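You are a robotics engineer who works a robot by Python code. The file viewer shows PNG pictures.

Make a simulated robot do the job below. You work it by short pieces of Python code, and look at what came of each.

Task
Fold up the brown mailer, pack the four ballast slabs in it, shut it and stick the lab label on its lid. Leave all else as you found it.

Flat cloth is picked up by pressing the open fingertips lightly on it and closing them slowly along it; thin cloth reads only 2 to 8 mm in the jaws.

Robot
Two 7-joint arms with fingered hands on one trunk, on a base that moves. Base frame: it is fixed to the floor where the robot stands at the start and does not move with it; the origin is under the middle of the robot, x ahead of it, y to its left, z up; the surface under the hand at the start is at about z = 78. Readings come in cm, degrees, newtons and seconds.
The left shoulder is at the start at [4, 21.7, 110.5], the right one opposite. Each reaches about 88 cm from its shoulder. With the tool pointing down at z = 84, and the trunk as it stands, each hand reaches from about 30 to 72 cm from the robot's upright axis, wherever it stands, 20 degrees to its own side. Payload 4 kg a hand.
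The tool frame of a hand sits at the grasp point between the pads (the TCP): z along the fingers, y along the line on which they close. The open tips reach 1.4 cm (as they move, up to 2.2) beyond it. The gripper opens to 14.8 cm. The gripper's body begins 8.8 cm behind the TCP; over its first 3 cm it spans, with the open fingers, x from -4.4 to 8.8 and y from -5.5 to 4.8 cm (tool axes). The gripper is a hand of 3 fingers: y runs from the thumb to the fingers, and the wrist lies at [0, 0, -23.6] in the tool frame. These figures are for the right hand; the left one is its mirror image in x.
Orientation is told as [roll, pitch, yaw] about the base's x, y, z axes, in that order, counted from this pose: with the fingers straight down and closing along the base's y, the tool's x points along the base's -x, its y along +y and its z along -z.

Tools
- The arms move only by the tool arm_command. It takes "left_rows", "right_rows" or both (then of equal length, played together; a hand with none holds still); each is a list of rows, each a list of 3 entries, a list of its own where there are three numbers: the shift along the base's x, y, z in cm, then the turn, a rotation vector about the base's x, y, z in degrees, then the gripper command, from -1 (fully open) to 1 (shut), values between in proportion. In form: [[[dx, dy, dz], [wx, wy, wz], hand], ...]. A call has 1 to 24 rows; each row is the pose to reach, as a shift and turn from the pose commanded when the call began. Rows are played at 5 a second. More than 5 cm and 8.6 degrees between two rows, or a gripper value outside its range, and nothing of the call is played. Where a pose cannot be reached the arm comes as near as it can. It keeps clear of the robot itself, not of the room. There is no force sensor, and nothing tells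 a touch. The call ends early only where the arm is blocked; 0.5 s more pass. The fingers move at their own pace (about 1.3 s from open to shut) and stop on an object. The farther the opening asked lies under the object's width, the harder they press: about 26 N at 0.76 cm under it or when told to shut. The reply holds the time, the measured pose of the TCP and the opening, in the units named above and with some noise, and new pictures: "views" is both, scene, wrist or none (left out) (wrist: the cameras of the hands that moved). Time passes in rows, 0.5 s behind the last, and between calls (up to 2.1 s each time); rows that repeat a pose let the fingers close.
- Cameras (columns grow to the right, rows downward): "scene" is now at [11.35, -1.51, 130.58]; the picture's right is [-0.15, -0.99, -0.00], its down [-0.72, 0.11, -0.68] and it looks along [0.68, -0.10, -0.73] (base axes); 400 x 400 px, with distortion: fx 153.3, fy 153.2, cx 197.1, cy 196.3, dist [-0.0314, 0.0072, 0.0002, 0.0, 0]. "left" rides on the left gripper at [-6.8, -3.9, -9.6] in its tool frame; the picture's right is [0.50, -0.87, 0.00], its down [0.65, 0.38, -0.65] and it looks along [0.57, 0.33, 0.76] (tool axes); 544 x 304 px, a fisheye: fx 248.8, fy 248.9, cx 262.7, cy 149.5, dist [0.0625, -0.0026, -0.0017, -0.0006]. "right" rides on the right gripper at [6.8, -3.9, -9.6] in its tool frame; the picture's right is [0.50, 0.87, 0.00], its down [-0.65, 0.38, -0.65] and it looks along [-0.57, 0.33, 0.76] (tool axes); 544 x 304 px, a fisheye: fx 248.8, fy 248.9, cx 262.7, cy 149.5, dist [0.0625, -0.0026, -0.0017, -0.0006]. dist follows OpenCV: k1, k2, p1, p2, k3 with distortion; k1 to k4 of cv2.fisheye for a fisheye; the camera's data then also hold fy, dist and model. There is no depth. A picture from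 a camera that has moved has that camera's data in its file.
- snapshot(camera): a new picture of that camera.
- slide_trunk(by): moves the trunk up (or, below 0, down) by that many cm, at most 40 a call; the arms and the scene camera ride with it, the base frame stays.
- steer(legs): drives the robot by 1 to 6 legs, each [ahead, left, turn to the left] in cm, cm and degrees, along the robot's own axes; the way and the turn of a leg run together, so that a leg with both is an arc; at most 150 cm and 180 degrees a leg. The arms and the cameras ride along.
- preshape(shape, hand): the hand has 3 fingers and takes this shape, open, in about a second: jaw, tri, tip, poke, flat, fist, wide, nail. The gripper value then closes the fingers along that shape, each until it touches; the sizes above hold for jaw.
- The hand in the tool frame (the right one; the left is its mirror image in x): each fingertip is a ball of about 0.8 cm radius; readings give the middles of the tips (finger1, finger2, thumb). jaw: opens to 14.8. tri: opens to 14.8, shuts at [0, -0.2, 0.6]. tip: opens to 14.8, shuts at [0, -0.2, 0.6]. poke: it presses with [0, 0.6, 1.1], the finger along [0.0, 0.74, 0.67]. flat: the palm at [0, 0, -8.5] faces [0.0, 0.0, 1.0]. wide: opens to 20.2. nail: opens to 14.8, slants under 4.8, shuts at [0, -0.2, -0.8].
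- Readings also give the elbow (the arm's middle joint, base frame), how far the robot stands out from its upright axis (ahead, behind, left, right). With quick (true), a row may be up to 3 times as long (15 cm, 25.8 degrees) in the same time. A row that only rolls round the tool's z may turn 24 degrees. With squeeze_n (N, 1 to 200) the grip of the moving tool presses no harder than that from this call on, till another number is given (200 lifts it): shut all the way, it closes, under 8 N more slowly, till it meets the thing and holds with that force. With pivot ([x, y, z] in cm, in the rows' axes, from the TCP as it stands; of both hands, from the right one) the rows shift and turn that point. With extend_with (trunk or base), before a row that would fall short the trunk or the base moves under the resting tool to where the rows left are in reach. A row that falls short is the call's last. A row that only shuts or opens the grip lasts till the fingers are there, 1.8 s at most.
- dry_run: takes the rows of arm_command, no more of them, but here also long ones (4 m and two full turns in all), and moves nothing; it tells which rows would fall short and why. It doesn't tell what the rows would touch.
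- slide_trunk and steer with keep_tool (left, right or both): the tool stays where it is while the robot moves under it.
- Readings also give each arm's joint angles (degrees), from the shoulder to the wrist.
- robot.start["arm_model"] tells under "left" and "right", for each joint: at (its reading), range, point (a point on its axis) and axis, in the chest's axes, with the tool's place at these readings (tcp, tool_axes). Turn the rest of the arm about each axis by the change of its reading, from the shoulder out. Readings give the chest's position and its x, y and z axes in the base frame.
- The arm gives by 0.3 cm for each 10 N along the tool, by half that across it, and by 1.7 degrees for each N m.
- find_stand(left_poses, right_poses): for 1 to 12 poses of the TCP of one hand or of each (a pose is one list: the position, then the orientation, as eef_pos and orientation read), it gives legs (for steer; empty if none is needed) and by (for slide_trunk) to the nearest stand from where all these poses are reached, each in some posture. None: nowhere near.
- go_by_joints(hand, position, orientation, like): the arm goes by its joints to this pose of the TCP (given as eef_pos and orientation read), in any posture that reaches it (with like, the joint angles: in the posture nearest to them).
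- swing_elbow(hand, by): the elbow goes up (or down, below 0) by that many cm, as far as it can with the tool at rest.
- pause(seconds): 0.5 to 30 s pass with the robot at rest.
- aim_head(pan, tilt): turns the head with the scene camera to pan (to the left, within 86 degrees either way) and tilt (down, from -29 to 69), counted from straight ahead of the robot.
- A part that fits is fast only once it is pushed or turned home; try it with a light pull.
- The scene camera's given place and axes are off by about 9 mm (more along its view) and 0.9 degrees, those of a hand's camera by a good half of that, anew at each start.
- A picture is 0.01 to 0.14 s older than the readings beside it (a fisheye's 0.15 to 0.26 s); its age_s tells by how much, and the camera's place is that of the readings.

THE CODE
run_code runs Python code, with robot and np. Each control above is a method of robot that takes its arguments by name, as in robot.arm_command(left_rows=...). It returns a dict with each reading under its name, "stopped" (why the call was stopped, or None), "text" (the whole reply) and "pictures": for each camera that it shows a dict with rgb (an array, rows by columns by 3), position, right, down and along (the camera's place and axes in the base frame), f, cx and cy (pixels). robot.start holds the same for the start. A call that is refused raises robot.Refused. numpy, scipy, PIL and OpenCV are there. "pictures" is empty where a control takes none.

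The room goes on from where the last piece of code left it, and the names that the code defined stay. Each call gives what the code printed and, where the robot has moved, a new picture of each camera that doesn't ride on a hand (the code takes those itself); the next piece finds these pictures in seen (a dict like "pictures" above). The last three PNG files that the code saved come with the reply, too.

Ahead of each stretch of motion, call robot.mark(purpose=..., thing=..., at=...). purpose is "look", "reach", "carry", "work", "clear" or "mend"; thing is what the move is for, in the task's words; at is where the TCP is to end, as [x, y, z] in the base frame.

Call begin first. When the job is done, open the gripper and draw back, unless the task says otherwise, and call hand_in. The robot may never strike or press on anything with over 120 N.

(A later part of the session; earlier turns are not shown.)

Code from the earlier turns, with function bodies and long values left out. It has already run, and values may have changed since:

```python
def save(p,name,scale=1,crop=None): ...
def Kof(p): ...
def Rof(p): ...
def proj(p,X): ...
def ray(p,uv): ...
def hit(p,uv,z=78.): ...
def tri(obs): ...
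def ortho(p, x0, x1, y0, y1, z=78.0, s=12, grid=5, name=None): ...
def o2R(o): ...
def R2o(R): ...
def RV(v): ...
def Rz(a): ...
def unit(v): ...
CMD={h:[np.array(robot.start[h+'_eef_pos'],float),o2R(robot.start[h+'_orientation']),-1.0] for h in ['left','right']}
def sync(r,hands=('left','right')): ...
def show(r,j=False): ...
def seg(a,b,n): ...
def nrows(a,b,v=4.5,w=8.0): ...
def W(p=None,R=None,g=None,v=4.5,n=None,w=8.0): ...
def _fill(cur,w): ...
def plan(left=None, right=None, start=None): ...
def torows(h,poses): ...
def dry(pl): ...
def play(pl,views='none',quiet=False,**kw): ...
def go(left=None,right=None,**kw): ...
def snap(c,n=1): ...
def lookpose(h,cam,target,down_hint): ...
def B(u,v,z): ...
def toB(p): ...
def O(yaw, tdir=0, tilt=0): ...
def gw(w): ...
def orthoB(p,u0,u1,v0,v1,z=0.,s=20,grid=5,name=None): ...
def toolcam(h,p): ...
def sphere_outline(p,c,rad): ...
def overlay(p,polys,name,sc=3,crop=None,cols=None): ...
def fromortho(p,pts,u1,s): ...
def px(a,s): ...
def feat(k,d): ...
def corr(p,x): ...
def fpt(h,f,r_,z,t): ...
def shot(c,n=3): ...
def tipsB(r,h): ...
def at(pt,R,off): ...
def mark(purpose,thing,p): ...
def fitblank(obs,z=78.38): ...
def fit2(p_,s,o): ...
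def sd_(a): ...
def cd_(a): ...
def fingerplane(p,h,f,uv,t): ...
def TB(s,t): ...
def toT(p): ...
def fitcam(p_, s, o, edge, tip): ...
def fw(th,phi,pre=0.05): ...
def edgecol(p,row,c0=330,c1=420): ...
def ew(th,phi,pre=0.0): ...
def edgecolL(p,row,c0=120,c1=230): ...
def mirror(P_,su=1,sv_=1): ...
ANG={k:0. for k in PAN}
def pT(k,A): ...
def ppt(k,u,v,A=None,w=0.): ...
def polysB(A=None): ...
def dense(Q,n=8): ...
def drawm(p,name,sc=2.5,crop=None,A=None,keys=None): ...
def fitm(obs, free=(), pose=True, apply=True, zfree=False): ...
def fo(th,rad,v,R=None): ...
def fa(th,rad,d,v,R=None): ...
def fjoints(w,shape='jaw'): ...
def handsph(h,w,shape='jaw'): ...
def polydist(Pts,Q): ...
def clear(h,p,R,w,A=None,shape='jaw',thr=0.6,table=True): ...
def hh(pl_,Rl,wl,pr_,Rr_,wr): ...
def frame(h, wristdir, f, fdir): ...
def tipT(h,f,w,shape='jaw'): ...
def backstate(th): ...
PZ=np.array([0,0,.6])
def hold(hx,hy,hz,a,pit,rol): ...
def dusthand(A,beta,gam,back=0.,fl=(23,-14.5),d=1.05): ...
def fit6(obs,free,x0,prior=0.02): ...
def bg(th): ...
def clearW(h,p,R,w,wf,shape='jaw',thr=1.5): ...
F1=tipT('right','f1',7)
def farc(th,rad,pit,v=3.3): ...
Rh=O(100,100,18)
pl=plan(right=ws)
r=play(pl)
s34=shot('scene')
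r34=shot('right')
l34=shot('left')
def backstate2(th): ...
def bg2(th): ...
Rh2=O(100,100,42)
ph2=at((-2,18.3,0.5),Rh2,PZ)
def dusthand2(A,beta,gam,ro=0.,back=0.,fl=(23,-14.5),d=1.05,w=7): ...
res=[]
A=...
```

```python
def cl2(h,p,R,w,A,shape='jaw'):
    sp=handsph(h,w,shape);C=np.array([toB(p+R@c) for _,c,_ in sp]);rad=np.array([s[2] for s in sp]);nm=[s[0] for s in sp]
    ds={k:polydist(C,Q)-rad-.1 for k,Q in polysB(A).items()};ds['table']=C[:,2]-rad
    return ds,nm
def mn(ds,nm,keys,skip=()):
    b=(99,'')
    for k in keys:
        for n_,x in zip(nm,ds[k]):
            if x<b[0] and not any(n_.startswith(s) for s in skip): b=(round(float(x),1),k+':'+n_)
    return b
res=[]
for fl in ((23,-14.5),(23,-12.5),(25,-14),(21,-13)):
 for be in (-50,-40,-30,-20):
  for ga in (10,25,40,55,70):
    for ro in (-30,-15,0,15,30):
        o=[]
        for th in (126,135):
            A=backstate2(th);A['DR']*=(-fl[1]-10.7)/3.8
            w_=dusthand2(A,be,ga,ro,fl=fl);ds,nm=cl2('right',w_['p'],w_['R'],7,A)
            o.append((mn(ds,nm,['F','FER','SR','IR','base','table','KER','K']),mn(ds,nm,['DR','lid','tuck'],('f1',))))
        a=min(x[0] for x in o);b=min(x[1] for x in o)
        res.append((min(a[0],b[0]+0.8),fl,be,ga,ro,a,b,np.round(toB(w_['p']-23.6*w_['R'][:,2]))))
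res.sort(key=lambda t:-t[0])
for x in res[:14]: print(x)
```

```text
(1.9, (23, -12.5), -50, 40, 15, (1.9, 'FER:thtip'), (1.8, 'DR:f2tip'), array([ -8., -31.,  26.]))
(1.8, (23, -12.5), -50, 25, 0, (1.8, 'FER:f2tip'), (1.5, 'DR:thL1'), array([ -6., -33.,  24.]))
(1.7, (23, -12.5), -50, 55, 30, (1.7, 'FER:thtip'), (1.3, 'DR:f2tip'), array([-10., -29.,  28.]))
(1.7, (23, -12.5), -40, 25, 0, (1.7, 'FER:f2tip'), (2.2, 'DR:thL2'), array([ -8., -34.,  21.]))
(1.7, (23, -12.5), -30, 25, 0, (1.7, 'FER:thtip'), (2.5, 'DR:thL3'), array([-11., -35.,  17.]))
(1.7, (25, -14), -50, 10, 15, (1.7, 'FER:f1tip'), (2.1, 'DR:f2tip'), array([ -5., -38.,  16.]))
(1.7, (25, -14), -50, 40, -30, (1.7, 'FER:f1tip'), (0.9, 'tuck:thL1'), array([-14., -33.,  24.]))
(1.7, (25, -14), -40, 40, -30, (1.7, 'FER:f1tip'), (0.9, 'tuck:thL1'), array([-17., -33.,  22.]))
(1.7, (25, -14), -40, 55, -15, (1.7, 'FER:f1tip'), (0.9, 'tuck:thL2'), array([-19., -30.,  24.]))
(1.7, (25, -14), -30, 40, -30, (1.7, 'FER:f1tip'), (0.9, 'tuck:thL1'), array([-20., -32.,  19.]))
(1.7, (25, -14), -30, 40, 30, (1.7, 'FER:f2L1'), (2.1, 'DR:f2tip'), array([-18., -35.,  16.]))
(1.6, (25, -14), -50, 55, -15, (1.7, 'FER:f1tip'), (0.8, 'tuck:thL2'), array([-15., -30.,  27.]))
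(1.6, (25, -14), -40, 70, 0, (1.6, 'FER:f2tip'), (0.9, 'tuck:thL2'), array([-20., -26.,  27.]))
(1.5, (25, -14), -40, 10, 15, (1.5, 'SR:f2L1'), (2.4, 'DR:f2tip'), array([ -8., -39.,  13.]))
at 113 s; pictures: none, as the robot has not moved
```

```python
up=[dusthand2(backstate2(th),*bg2(th)) for th in (60,70,80,90)]
def AK(K,lid,DR): A=dict(ANG);A.update(K=K,lid=lid,DR=DR);return A
dn=[dusthand2(AK(72,7,13),8,-8),dusthand2(AK(53,1,3),14,-18,fl=(23,-13.2))]
for w_ in dn: w_['v']=3.5
pl=plan(right=up+dn);d=dry(pl)
print(clear('right',dn[-1]['p'],dn[-1]['R'],7,AK(53,1,3),thr=1))
if 'every row' in d['text']:
    r=play(pl)
    s35=shot('scene');r35=shot('right')
    A=AK(54,1,3);drawm(s35,'c.png',5,(90,110,290,250),A=A);drawm(r35,'a.png',2.5,A=A)
    print(tipsB(r,'right'),tipsB(r,'left'))
```

```text
15 rows; every row is in reach
right fingertips at the last pose, as now bent (base frame): [[80.5, -64.2, 90.1], [73.6, -62.0, 91.2], [77.9, -63.8, 97.0]]
{'DR:f1tip': 0.1, 'DR:f1L1': 0.5, 'DR:f1L2': 0.9}
t 117.7 stopped None
  left [ 60.6  -49.88  79.89] [-0.1, 17.9, 103.9] w 0.0 err [0.12 0.   0.72] 0.2 ('J', [83.9, 21.8, -95.8, 86.7, -111.3, 76.0, 50.8], 'elb', [42.11, -20.54, 106.95])
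  right [ 77.22 -63.87  92.69] [-93.8, -8.4, 161.1] w 6.98 err [ 0.05 -0.25  0.  ] 0.5 ('J', [50.6, 27.6, -33.6, 55.1, -63.7, 66.7, -97.7], 'elb', [41.69, -90.7, 91.61])
[[ 17.52 -13.58  12.  ]
 [ 10.74 -10.75  13.24]
 [ 14.88 -12.89  18.94]] [[-1.68  2.67  1.32]
 [-1.45  1.72  1.48]
 [-0.61  2.47  1.43]]
at 118 s; pictures: scene, c.png, a.png
```

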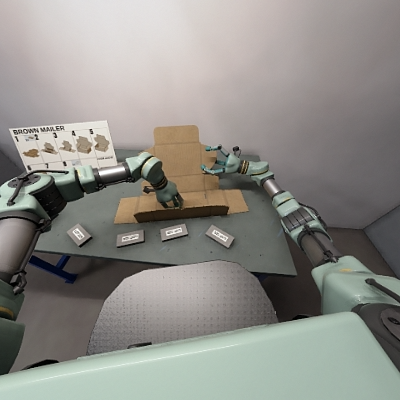

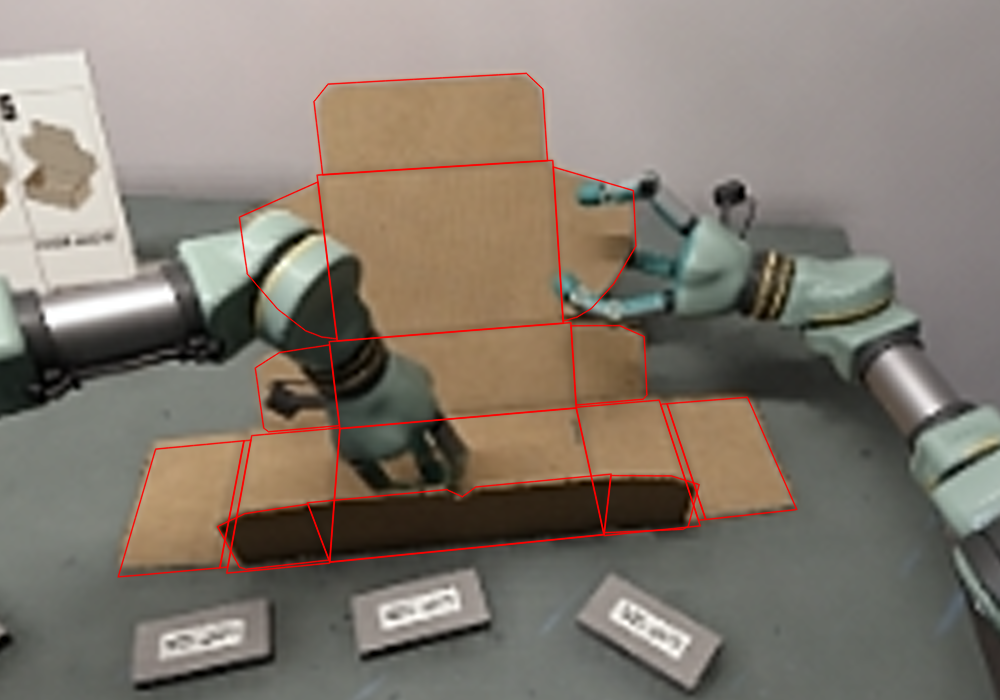

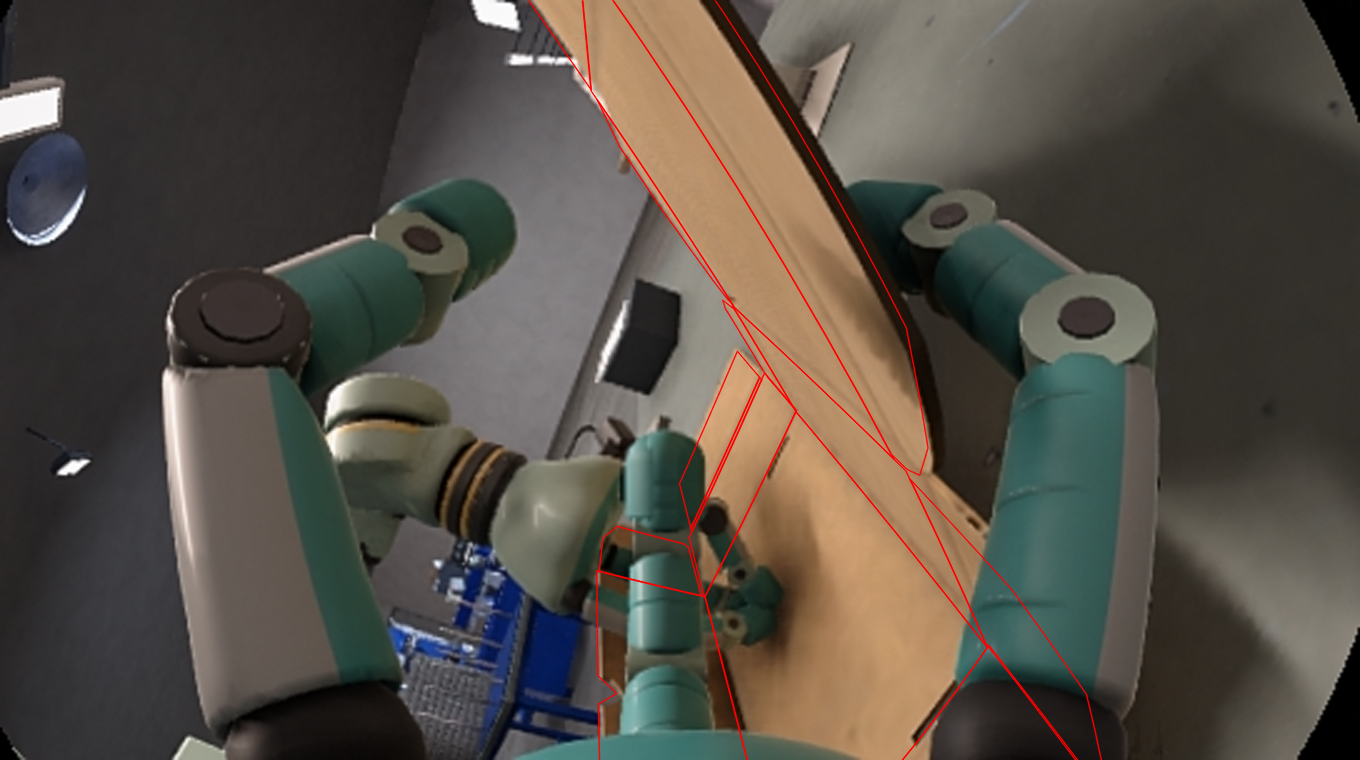

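```python
ph2=at((-1.8,18.2,0.4),Rh2,PZ)
pl=plan(left=[W(at((-1.5,4,3.2),Rh,PZ),Rh,v=3),W(at((-1.8,18.2,3.2),Rh2,PZ),Rh2),W(ph2,Rh2,v=1.2)])
for p,R,g in pl['left']: print(np.round(toB(p),1),clear('left',p,R,0,AK(53,0,3),thr=0.8))
d=dry(pl)
if 'every row' in d['text']:
    mark('reach','brown mailer: side panel, to hold it down',ph2)
    r=play(pl);print(tipsB(r,'left'))
    s36=shot('scene');drawm(s36,'c.png',5,(90,110,290,250),A=AK(53,0,3))
```

```text
[-1.4  3.3  2.5] {'base:f1tip': 0.5, 'base:thtip': 0.7}
[-1.5  4.2  3.8] {}
[-1.6  7.8  3.7] {}
[-1.7 11.4  3.7] {}
[-1.8 15.   3.7] {}
[-1.9 18.6  3.6] {}
[-1.9 18.6  2.7] {'SL:f1tip': 0.6, 'SL:f1L1': 0.7, 'TL:f1L1': 0.7, 'IL:f1L1': 0.8}
[-1.9 18.6  1.8] {'SL:f1tip': -0.3, 'SL:f1L1': -0.2, 'TL:f1L1': -0.2, 'IL:f1L1': -0.1, 'table:f1tip': 0.1, 'SL:thtip': 0.1, 'table:f1L1': 0.2}
[-1.9 18.6  0.8] {'table:f1tip': -0.9, 'SL:thtip': -0.8, 'table:f1L1': -0.8, 'IL:f1L1': -0.8, 'TL:f1L1': -0.8, 'IL:f1L2': -0.7, 'SL:f1L1': -0.7}
9 rows; every row is in reach
left fingertips at the last pose, as now bent (base frame): [[58.3, -34.0, 78.1], [58.5, -34.8, 78.7], [59.2, -34.2, 78.4]]
t 120.0 stopped None
  left [ 58.65 -33.66  79.83] [0.0, 42.2, 104.7] w 0.0 err [0.03 0.2  0.98] 0.2 ('J', [68.0, 50.8, -80.3, 88.9, -86.4, 63.3, 16.2], 'elb', [29.53, -5.88, 101.98])
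  right [ 77.17 -63.89  92.69] [-93.9, -8.4, 161.1] w 6.98 err [ 0.   -0.27  0.  ] 0.4 ('J', [50.6, 27.5, -33.6, 54.8, -63.7, 66.8, -97.9], 'elb', [41.69, -90.7, 91.61])
[[-2.2  18.65  1.22]
 [-2.01 17.94  1.78]
 [-1.18 18.62  1.44]]
at 120 s; pictures: scene, c.png
```

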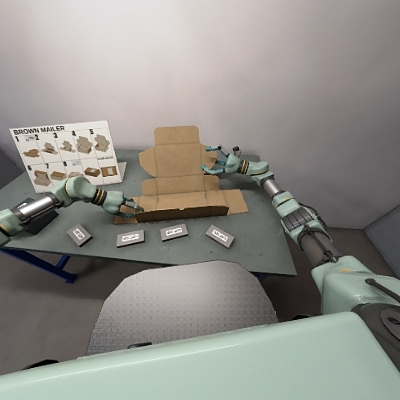

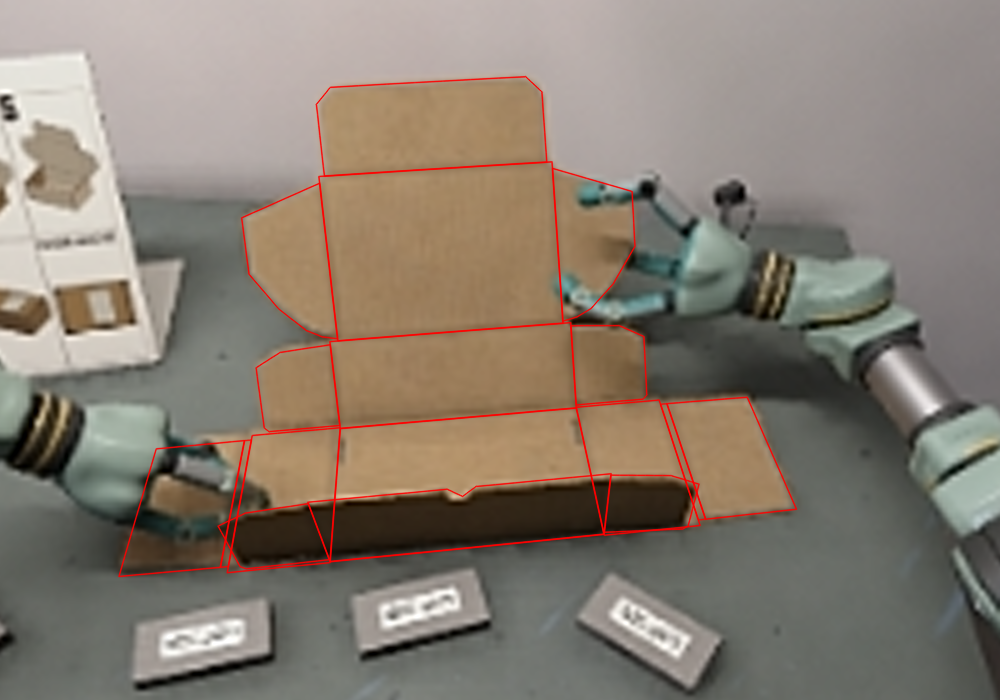

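```python
def st2(K):
    lid=np.interp(K,[53,88,135],[0,12.5,16]);return AK(K,lid,3+lid*0.8)
def h2(K): return dusthand2(st2(K),np.interp(K,[53,90,133],[12,-6,-35]),np.interp(K,[53,90,133],[-16,4,25]),fl=(23,-12.8))
pl=plan(right=[h2(K) for K in (62,72,82,92,102,112)])
for K in (72,92,112,122,133): w_=h2(K);print(K,clear('right',w_['p'],w_['R'],7,st2(K),thr=1.5))
d=dry(plan(right=[h2(K) for K in (62,72,82,92,102,112,122,134)]))
if 'every row' in d['text']:
    mark('work','brown mailer: back wall',h2(133)['p'])
    r=play(pl)
    s37=shot('scene');r37=shot('right');l37=shot('left')
    A=st2(112);drawm(s37,'c.png',5,(90,110,290,250),A=A);drawm(r37,'a.png',2.5,A=A);drawm(l37,'b.png',2.5,A=A)
    print(tipsB(r,'right'),tipsB(r,'left'))
```

```text
72 {'DR:f1tip': 0.2, 'DR:f1L1': 0.7, 'lid:f1tip': 1.4, 'DR:f1L3': 1.4}
92 {'DR:f1tip': 0.1, 'DR:f1L1': 0.9, 'lid:f1tip': 1.4}
112 {'DR:f1tip': 0.1, 'DR:f1L1': 1.1, 'lid:f1tip': 1.4}
122 {'DR:f1tip': 0.1, 'DR:f1L1': 1.2, 'lid:f1tip': 1.3}
133 {'DR:f1tip': 0.2, 'DR:f1L1': 1.2, 'lid:f1tip': 1.3}
16 rows; every row is in reach
right fingertips at the last pose, as now bent (base frame): [[59.3, -65.8, 88.3], [57.8, -69.3, 81.9], [52.2, -66.6, 85.9]]
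t 122.9 stopped None
  left [ 58.67 -33.7   79.79] [0.1, 42.2, 104.8] w 0.0 err [0.05 0.16 0.94] 0.2 ('J', [68.0, 50.6, -80.3, 88.6, -86.3, 63.6, 15.9], 'elb', [29.71, -6.25, 101.72])
  right [ 60.24 -66.8   89.89] [-59.6, 58.7, -151.6] w 6.98 err [-0.11 -0.38 -0.  ] 0.3 ('J', [42.6, 44.9, -36.8, 86.5, -77.8, 80.4, -155.9], 'elb', [35.47, -100.51, 92.49])
[[  0.65 -13.41  13.94]
 [ -2.93 -15.11   7.66]
 [ -6.68 -13.15  13.68]] [[-2.29 18.61  1.19]
 [-1.99 17.9   1.74]
 [-1.17 18.58  1.4 ]]
at 123 s; pictures: scene, c.png, a.png, b.png
```

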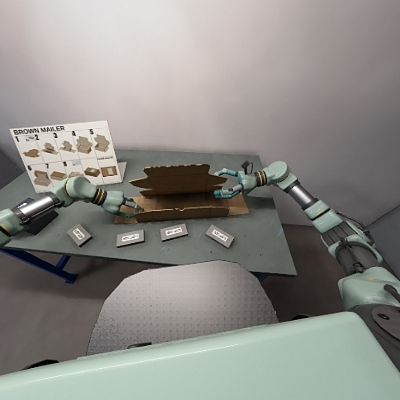

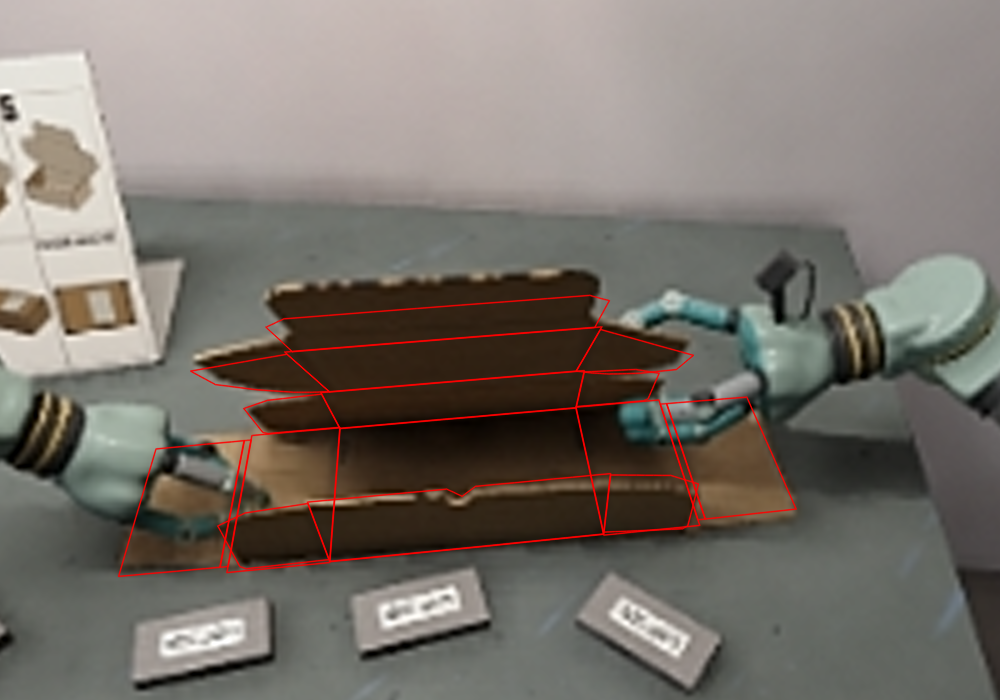

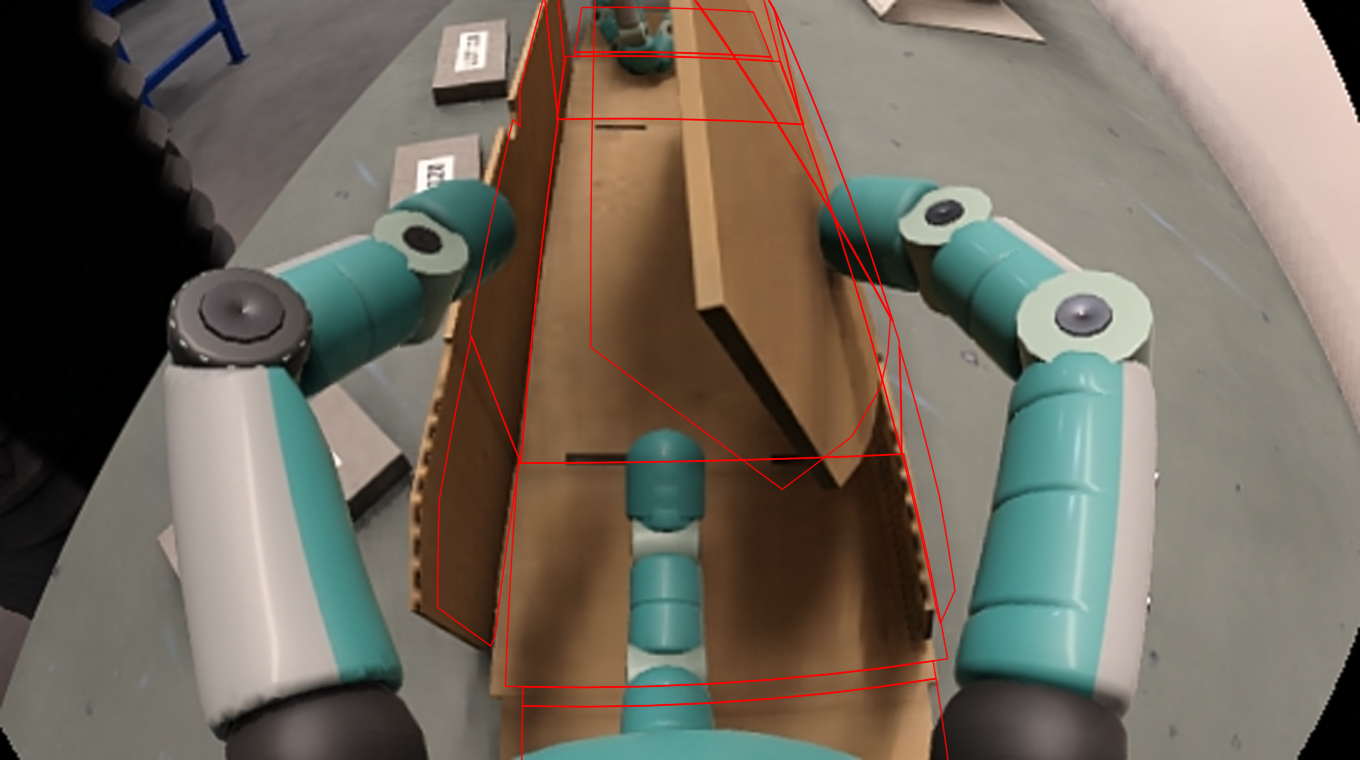

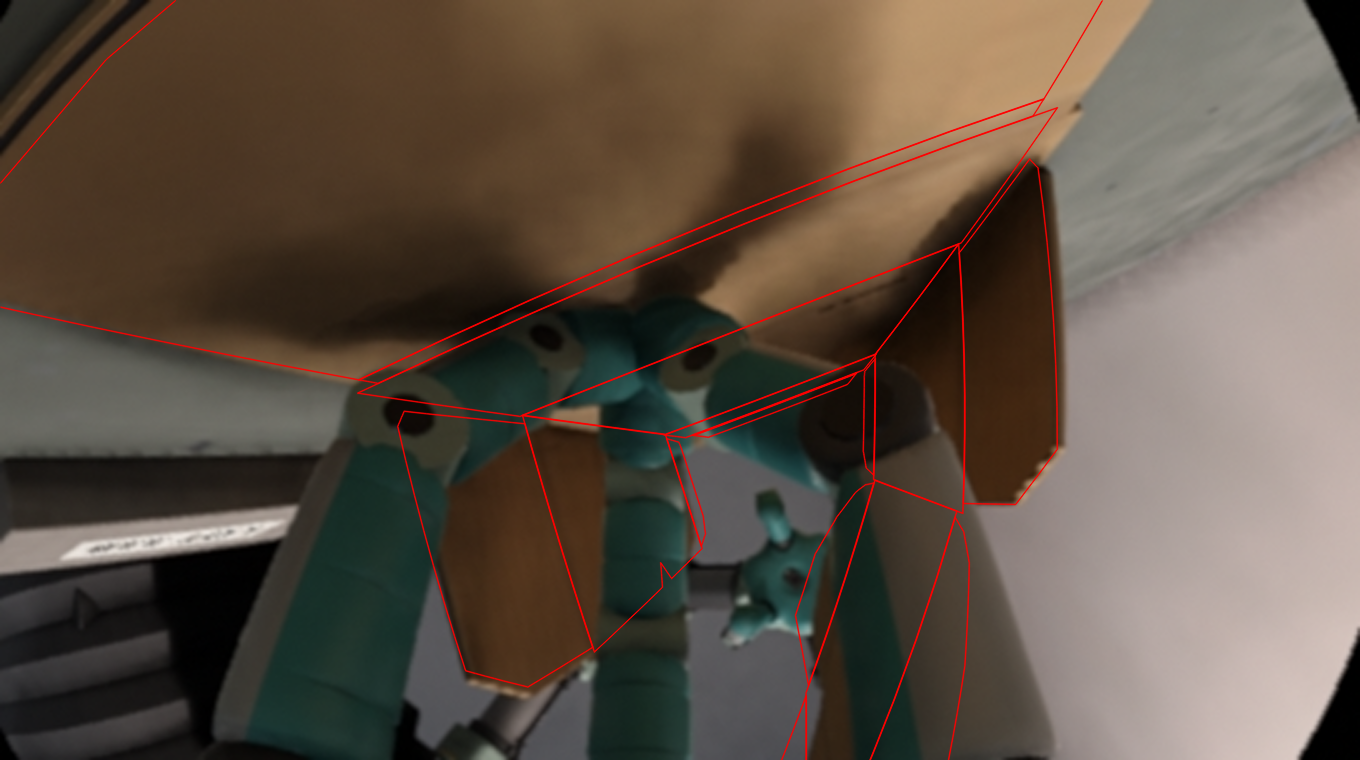

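```python
ANG.update(K=112,lid=10,DR=8)
fitm([(r37,2.5,[('DR',28,-18.2,(710,308)),('DR',22.9,-18.2,(838,485)),('base',-5.64,-11.18,(566,459)),('base',2.45,-11.18,(771,460)),('base',-5.64,11.18,(596,127)),('base',-2.45,11.18,(646,128)),('FER',-14.2,-18.7,(416,606)),('SR',-7.8,-19.95,(491,695)),('F',-15.97,-11.55,(449,338))]),
(l37,2.5,[('KEL',14.2,18.7,(1061,449)),('KEL',15.45,16.3,(1020,500)),('SL',7.8,19.95,(1081,110)),('FEL',-14.2,18.7,(468,680))]),
(s37,5,[('IL',-7.13,28.85,(119,570)),('IR',-7.13,-28.85,(798,513)),('DL',28,18.2,(195,360)),('DR',28,-18.2,(688,345)),('tuck',38.9,8.9,(284,286)),('tuck',38.9,-8.9,(582,270))],(90,110))],['F','FER','K','lid','DR'])
```

```text
pose [ 62.05 -52.3 ] 3.29 {'F': 85.1, 'FER': -3.1, 'K': 114.5, 'lid': 5.9, 'DR': 4.9} dz [-0.39  0.18 -0.29] res [ 0.   0.1 -0.1  1.   0.8 -1.  -0.2 -1.  -0.1 -0.3  0.5 -0.4  0.1 -0.7  1.1 -4.9 -0.4 -0.1  1.1 -0.6 -0.9  1.2 -1.6  1.8  0.3 -1.   0.5  0.1 -0.5
  1.2 -0.7 -0.8  1.7 -3.4 -0.8  0.4  0.7 -0.2]
at 123 s; pictures: none, as the robot has not moved
```

```python
ANG.update(F=86.5)
def st2(K):
    lid=np.interp(K,[90,114,135],[5,6,6]);return AK(K,lid,5)
def h2(K): return dusthand2(st2(K),np.interp(K,[53,90,133],[12,-6,-35]),np.interp(K,[53,90,133],[-16,4,25]),fl=(23,-13.0))
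for K in (114,124,134): w_=h2(K);print(K,toB(w_['p']+w_['R']@F1),clear('right',w_['p'],w_['R'],7,st2(K),thr=2))
pl=plan(right=[h2(K) for K in (124,134.5)]);d=dry(pl)
if 'every row' in d['text']:
    r=play(pl)
    s38=shot('scene');r38=shot('right');l38=shot('left')
    A=st2(134);drawm(s38,'c.png',5,(90,110,290,250),A=A);drawm(r38,'a.png',2.5,A=A);drawm(l38,'b.png',2.5,A=A)
    print(tipsB(r,'right'),tipsB(r,'left'))
```

```text
114 [  1.57 -13.08  14.37] {'DR:f1tip': 0.2, 'DR:f1L1': 1.1, 'lid:f1tip': 1.5}
124 [ -0.78 -13.08  13.09] {'DR:f1tip': 0.1, 'DR:f1L1': 1.2, 'lid:f1tip': 1.5}
134 [ -2.88 -13.08  11.43] {'DR:f1tip': 0.2, 'DR:f1L1': 1.2, 'lid:f1tip': 1.5}
5 rows; every row is in reach
right fingertips at the last pose, as now bent (base frame): [[59.8, -65.8, 89.4], [57.9, -70.4, 84.0], [52.7, -67.5, 88.4]]
t 124.5 stopped None
  left [ 58.68 -33.7   79.79] [0.1, 42.2, 104.8] w 0.0 err [0.06 0.16 0.94] 0.2 ('J', [68.0, 50.6, -80.3, 88.6, -86.3, 63.5, 15.9], 'elb', [29.71, -6.25, 101.72])
  right [ 56.9  -68.41  87.69] [-23.5, 48.1, -113.5] w 6.98 err [ 0.05 -0.3   0.19] 0.4 ('J', [52.3, 50.8, -48.2, 96.9, -93.5, 86.3, -153.5], 'elb', [36.28, -102.38, 97.41])
[[ -2.86 -13.52  11.67]
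 [ -5.26 -18.01   6.11]
 [-10.15 -14.73  10.52]] [[-2.78 18.62  1.19]
 [-2.46 17.91  1.74]
 [-1.66 18.62  1.4 ]]
at 124 s; pictures: scene, c.png, a.png, b.png
```

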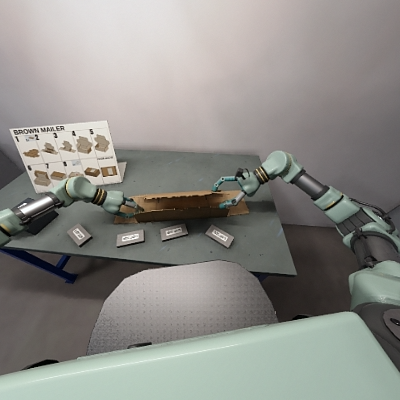

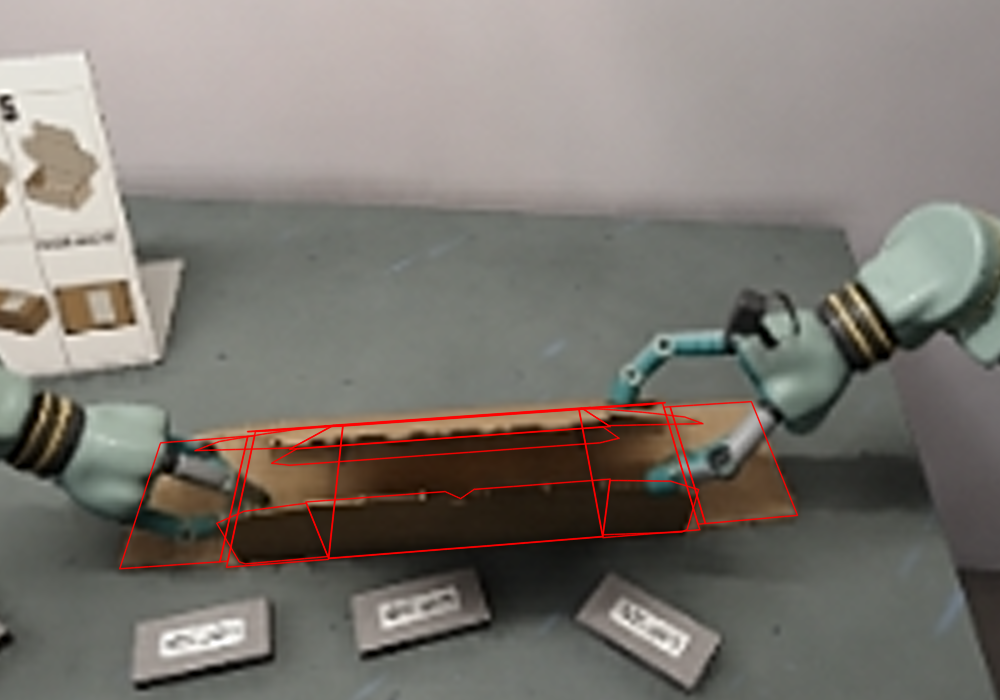

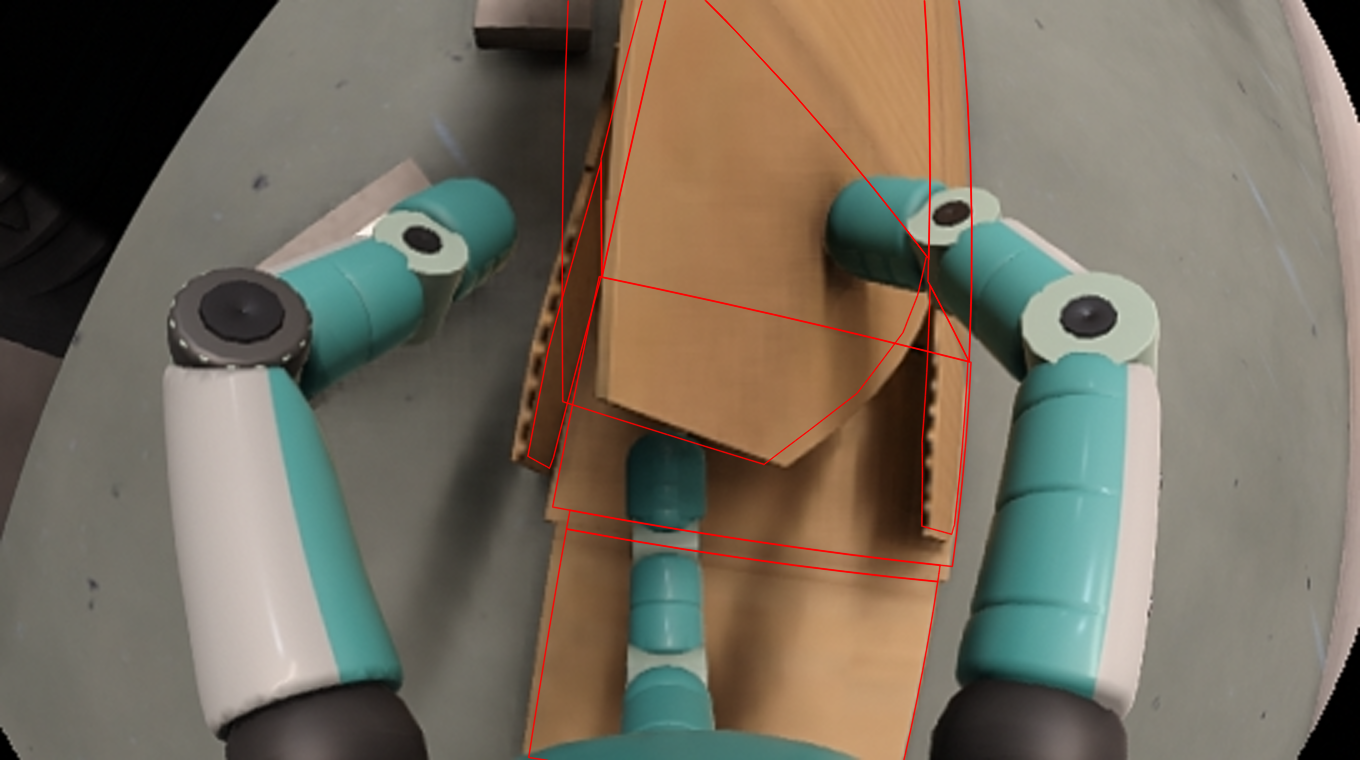

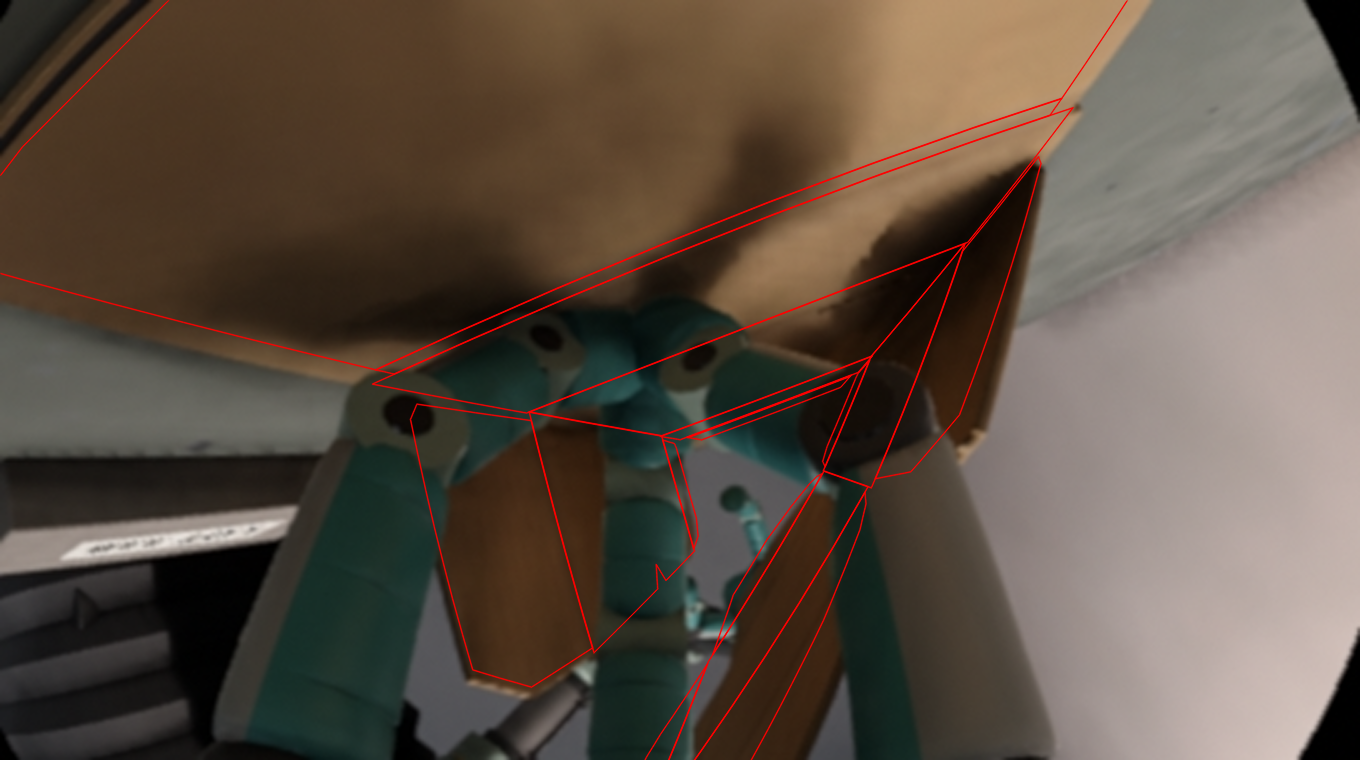

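```python
ws=[h2(118),h2(102),dusthand2(AK(81,0,2),-8,5,fl=(23,-13.6))]
for w_ in ws: w_['v']=3.5
mark('clear','brown mailer: back wall',ws[-1]['p'])
r=go(right=ws)
s39=shot('scene');r39=shot('right');l39=shot('left')
A=AK(88,0,2);drawm(s39,'c.png',5,(90,110,290,250),A=A);drawm(r39,'a.png',2.5,A=A);drawm(l39,'b.png',2.5,A=A)
```

```text
t 127.9 stopped None
  left [ 58.69 -33.69  79.78] [0.1, 42.2, 104.8] w 0.0 err [0.07 0.17 0.93] 0.2 ('J', [68.1, 50.7, -80.3, 88.8, -86.3, 63.5, 16.1], 'elb', [29.47, -5.98, 101.6])
  right [ 69.79 -66.8   94.12] [-85.5, 20.5, -168.5] w 6.97 err [ 0.03 -0.24  0.09] 0.4 ('J', [67.8, 27.0, -52.5, 30.4, -77.3, 118.1, -155.3], 'elb', [46.04, -89.39, 99.77])
at 128 s; pictures: scene, c.png, a.png, b.png
```

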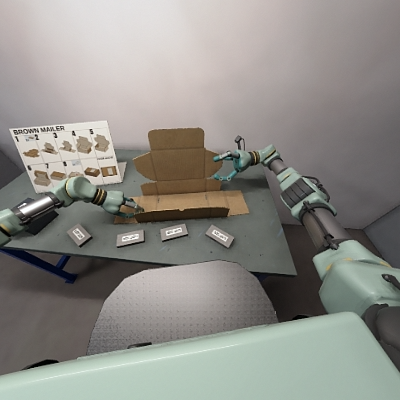

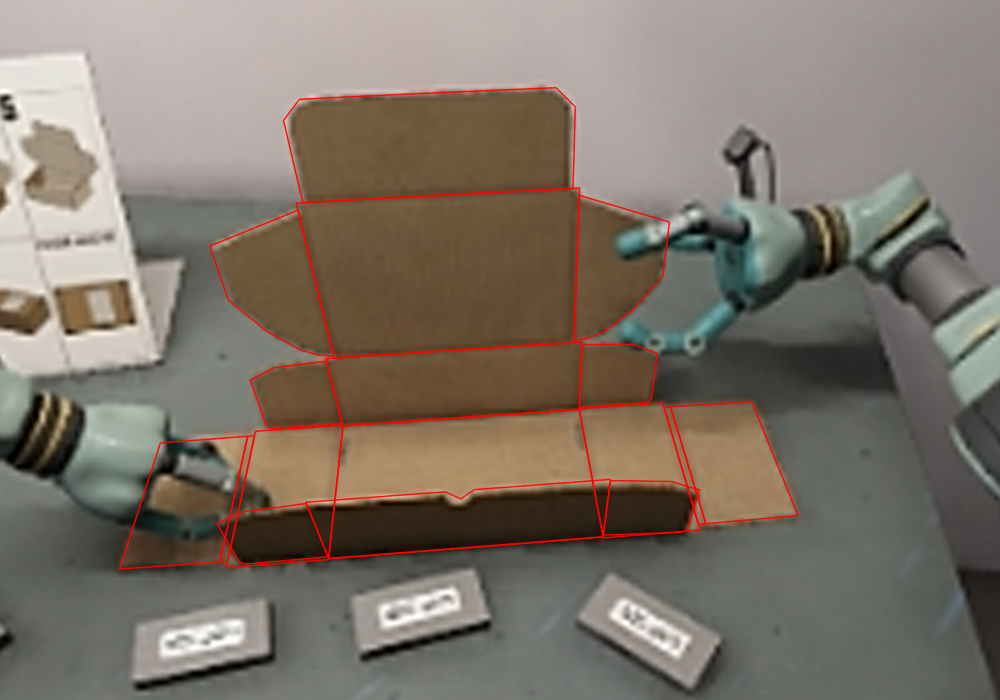

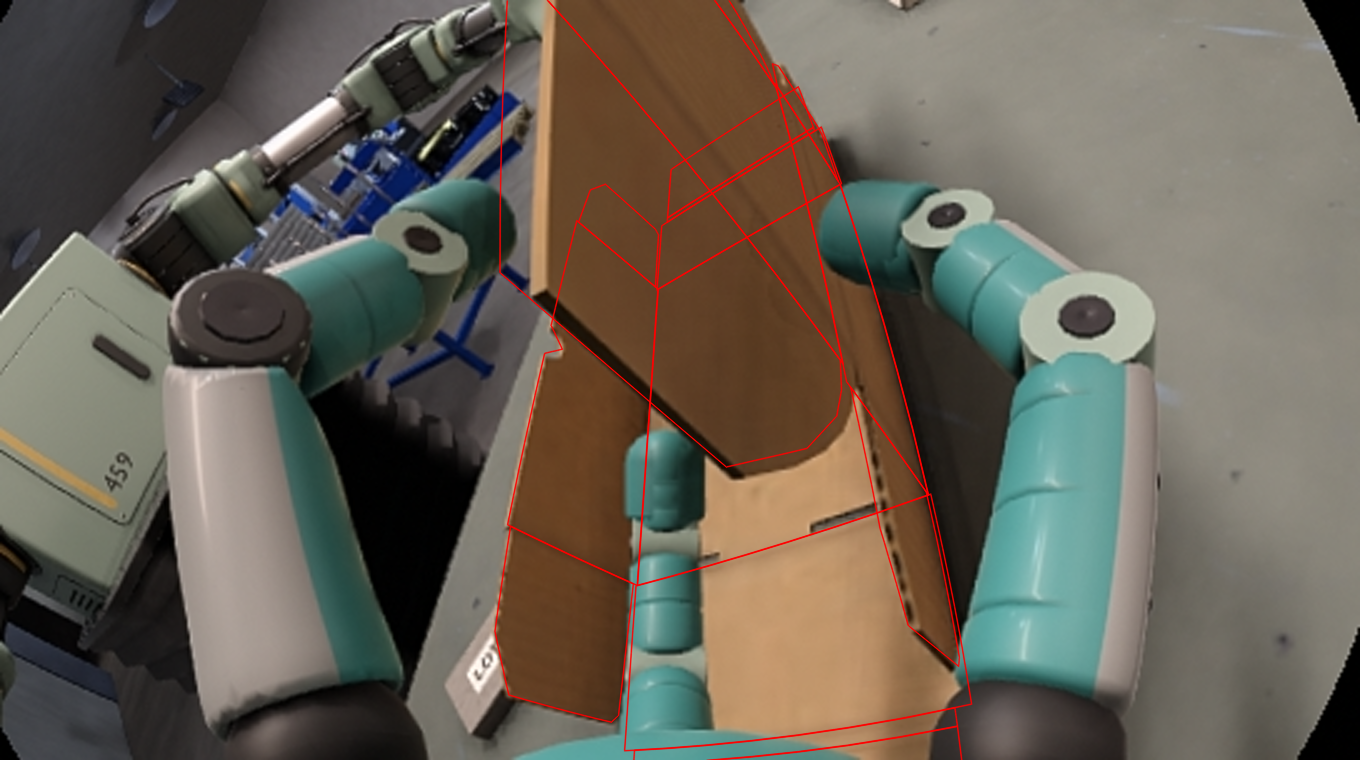

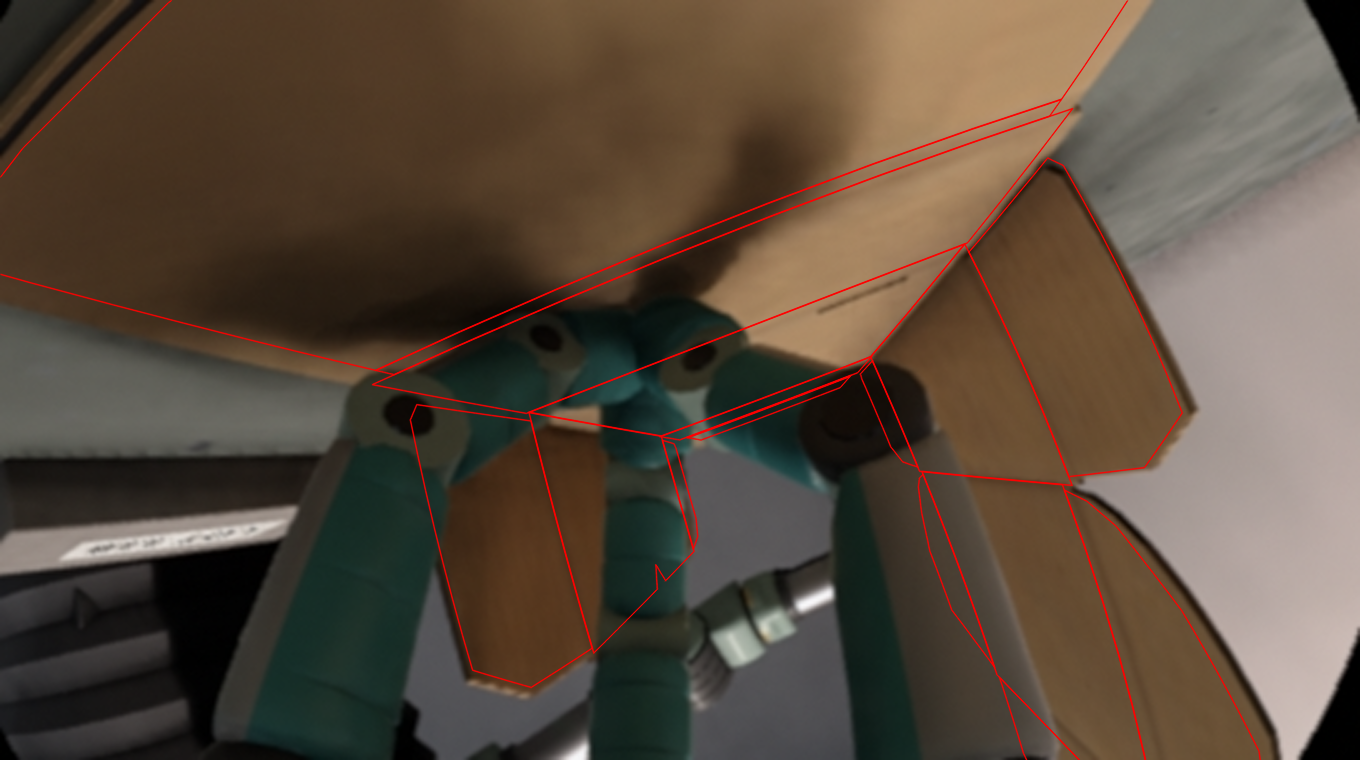

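```python
ANG.update(K=88,lid=0,DR=2)
fitm([(r39,2.5,[('DR',28,-18.2,(541,293)),('DR',22.9,-18.2,(737,476)),('base',2.45,-11.18,(811,528)),('base',5.64,-11.18,(878,508)),('FER',-14.2,-18.7,(509,696)),('FER',-8.2,-18.6,(617,722)),('F',-15.97,-11.55,(509,526)),('KER',14.2,-18.7,(913,628)),('KER',8.2,-18.6,(953,670))]),
(l39,2.5,[('KEL',14.2,18.7,(1194,410)),('KEL',15.45,16.3,(1152,468)),('SL',7.8,19.95,(1081,110)),('FEL',-14.2,18.7,(468,680))]),
(s39,5,[('IL',-7.13,28.85,(119,570)),('IR',-7.13,-28.85,(798,514)),('IR',7.13,-28.85,(752,401)),('DL',28,18.2,(213,245)),('DR',28,-18.2,(668,222)),('tuck',38.9,8.9,(301,100)),('tuck',38.9,-8.9,(556,89)),('F',-14.9,0,(459,503))],(90,110))],['F','FER','K','lid','DR'])
def touch(h,R,w,k,uv,A,sg=-1,off=None,pen=0.,shape='jaw'):
    off=PZ if off is None else off
    sp=handsph(h,w,shape);Q=polysB(A)[k];rad=np.array([s[2] for s in sp]);Cc=np.array([c for _,c,_ in sp])
    lo,hi=0.5,6.
    for i in range(14):
        d=(lo+hi)/2;p=at(ppt(k,*uv,A,w=sg*d),R,off)
        ds=polydist(np.array([toB(p+R@c) for c in Cc]),Q)-rad-.125
        Rp,tp=pT(k,A)
        if ds.min()<0: lo=d
        else: hi=d
    j=ds.argmin()
    return at(ppt(k,*uv,A,w=sg*(hi-pen)),R,off),sp[j][0],round(hi,2)
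def earA(k,ph): A=dict(ANG);A[k]=ph;return A
for ph,ld,tl in ((0,-88,52),(25,-90,52),(50,-95,50),(75,-102,48),(100,-110,46),(128,-118,45)):
    R=O(205,ld,tl);A=earA('KER',ph);p,nm,d=touch('right',R,0,'KER',(10.2,-17.0),A)
    print(ph,np.round(toB(p+R@PZ),1),nm,d,{k:v for k,v in clear('right',p,R,0,A,thr=1.2).items() if k[:3]!='KER'},round(np.linalg.norm(p-23.6*R[:,2]-[12.8,-78,110.5]),1))
```

```text
pose [ 61.92 -52.2 ] 2.71 {'F': 85.2, 'FER': -4.1, 'K': 86.2, 'lid': -0.0, 'DR': 3.8} dz [-0.52  0.13 -0.21] res [-1.6 -0.7  1.3  1.   1.1  0.6  0.7  0.1  0.7 -0.9 -0.6 -1.3  0.8  0.6 -1.   0.5  0.7 -1.  -0.1  1.1  1.3 -0.4 -0.8  0.7 -0.5 -0.8 -0.2 -0.5 -0.5
  1.9 -0.1  1.4 -0.4 -0.5 -0.   0.4  0.  -1.  -0.6 -0.8 -0.3  0.1]
0 [ 10.5 -17.    2.6] thL2 2.66 {} 64.5
25 [  7.6 -17.4   2.8] thL2 2.26 {'TR:f2L1': 1.0, 'SR:f2L1': 1.0, 'IR:f2L1': 1.1, 'SR:f2tip': 1.1} 61.2
50 [  5.  -16.6   3. ] thL1 2.07 {'DR:cam': 0.9, 'SR:f2L1': 1.1} 56.7
75 [  3.1 -14.7   3.1] thL1 1.81 {'DR:cam': 0.6} 52.1
100 [  2.3 -12.    3.2] thtip 1.41 {} 48.5
128 [ 2.8 -9.2  3.1] f1tip 1.26 {} 46.7
at 128 s; pictures: none, as the robot has not moved
```

```python
def earW(h,k,ph,yaw,ld,tl,A0=None,z=2.5,r_=5.5,pr=False,extra=0.):
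    A=dict(A0 or ANG);A[k]=ph;R=O(yaw,ld,tl)
    uv=((7.7+z)*(1 if k[0]=='K' else -1),(11.55+r_)*(1 if k[2]=='L' else -1))
    p,nm,d=touch(h,R,0,k,uv,A,pen=-extra)
    if pr: print(k,ph,np.round(toB(p+R@PZ),1),nm,d,{a:v for a,v in clear(h,p,R,0,A,thr=1.0).items() if a[:3]!=k},round(np.linalg.norm(p-23.6*R[:,2]-([12.8,-78,110.5] if h=='right' else [8.5,-35,110.5])),1))
    return W(p,R,1,v=2.2)
for yaw in (160,180):
    print(yaw)
    for ph,ld,tl in ((0,-94,52),(25,-94,52),(50,-95,50),(75,-102,48),(100,-108,46),(128,-112,45)): earW('right','KER',ph,yaw,ld,tl,pr=True)
A1=earA('KER',86)
for yaw in (150,180,210):
    print(yaw)
    for ph,ld,tl in ((-4,-125,45),(25,-120,45),(50,-110,42),(75,-100,40),(100,-92,36),(128,-85,32)): earW('right','FER',ph,yaw,ld,tl,A1,pr=True)
```

```text
160
KER 0 [ 11.8 -17.    2.5] f2L2 3.96 {} 63.9
KER 25 [  7.6 -17.5   2.8] f2L1 2.24 {} 59.9
KER 50 [  4.6 -16.2   3. ] f2L1 1.44 {} 56.2
KER 75 [  2.9 -14.3   3.1] thtip 1.36 {} 51.9
KER 100 [  2.2 -12.1   3.2] thL1 1.48 {'DR:cam': 0.1} 49.0
KER 128 [ 2.7 -9.3  3.1] thtip 1.44 {'DR:cam': -1.2} 48.2
180
KER 0 [ 11.  -17.1   2.6] f2L1 3.11 {} 63.1
KER 25 [  7.2 -17.3   2.8] f2L1 1.78 {} 59.4
KER 50 [  4.6 -16.2   3. ] thL1 1.49 {} 56.2
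KER 75 [  3.  -14.5   3.1] thL1 1.63 {'DR:cam': 0.3} 52.0
KER 100 [  2.2 -12.1   3.2] thL1 1.52 {'DR:cam': -0.1} 49.0
KER 128 [ 2.7 -9.2  3.1] thtip 1.33 {'DR:cam': 0.2} 48.2
150
FER -4 [-10.  -16.9   2.6] f1L1 1.69 {} 33.9
FER 25 [ -7.1 -17.2   2.9] thL1 1.69 {} 37.8
FER 50 [ -5.  -16.6   3. ] thL1 1.96 {} 42.2
FER 75 [ -3.1 -14.8   3.2] thL1 1.85 {} 46.3
FER 100 [ -2.3 -12.1   3.3] thL1 1.49 {'KER:thL2': 0.8} 48.6
FER 128 [-2.6 -9.5  3.2] f2L1 1.67 {'DR:cam': -0.1, 'F:f2L2': 0.9} 49.6
180
FER -4 [-10.8 -16.9   2.5] f1L1 2.56 {} 33.1
FER 25 [ -6.9 -17.2   2.9] f1L1 1.47 {} 38.0
FER 50 [ -4.6 -16.2   3.1] thL1 1.44 {} 42.5
FER 75 [ -3.1 -14.7   3.2] thL1 1.83 {} 46.3
FER 100 [ -2.2 -12.6   3.3] thL1 1.99 {} 48.7
FER 128 [-2.5 -9.5  3.2] thL1 1.75 {'KER:f1L2': -0.3, 'KER:f1L1': 0.3} 49.7
210
FER -4 [-11.4 -16.8   2.5] f1L2 3.08 {} 32.7
FER 25 [ -7.5 -17.4   2.8] f1L1 2.07 {} 37.5
FER 50 [ -4.6 -16.2   3.1] f1L1 1.42 {} 42.5
FER 75 [ -3.  -14.3   3.2] thtip 1.36 {} 46.3
FER 100 [ -2.2 -12.5   3.3] thL1 1.95 {'KER:f1L1': 0.6} 48.7
FER 128 [ -2.2 -10.    3.3] thL2 2.34 {'KER:f1L2': -0.7, 'KER:f1L3': -0.0, 'KER:f1L1': 0.4} 50.0
at 128 s; pictures: none, as the robot has not moved
```

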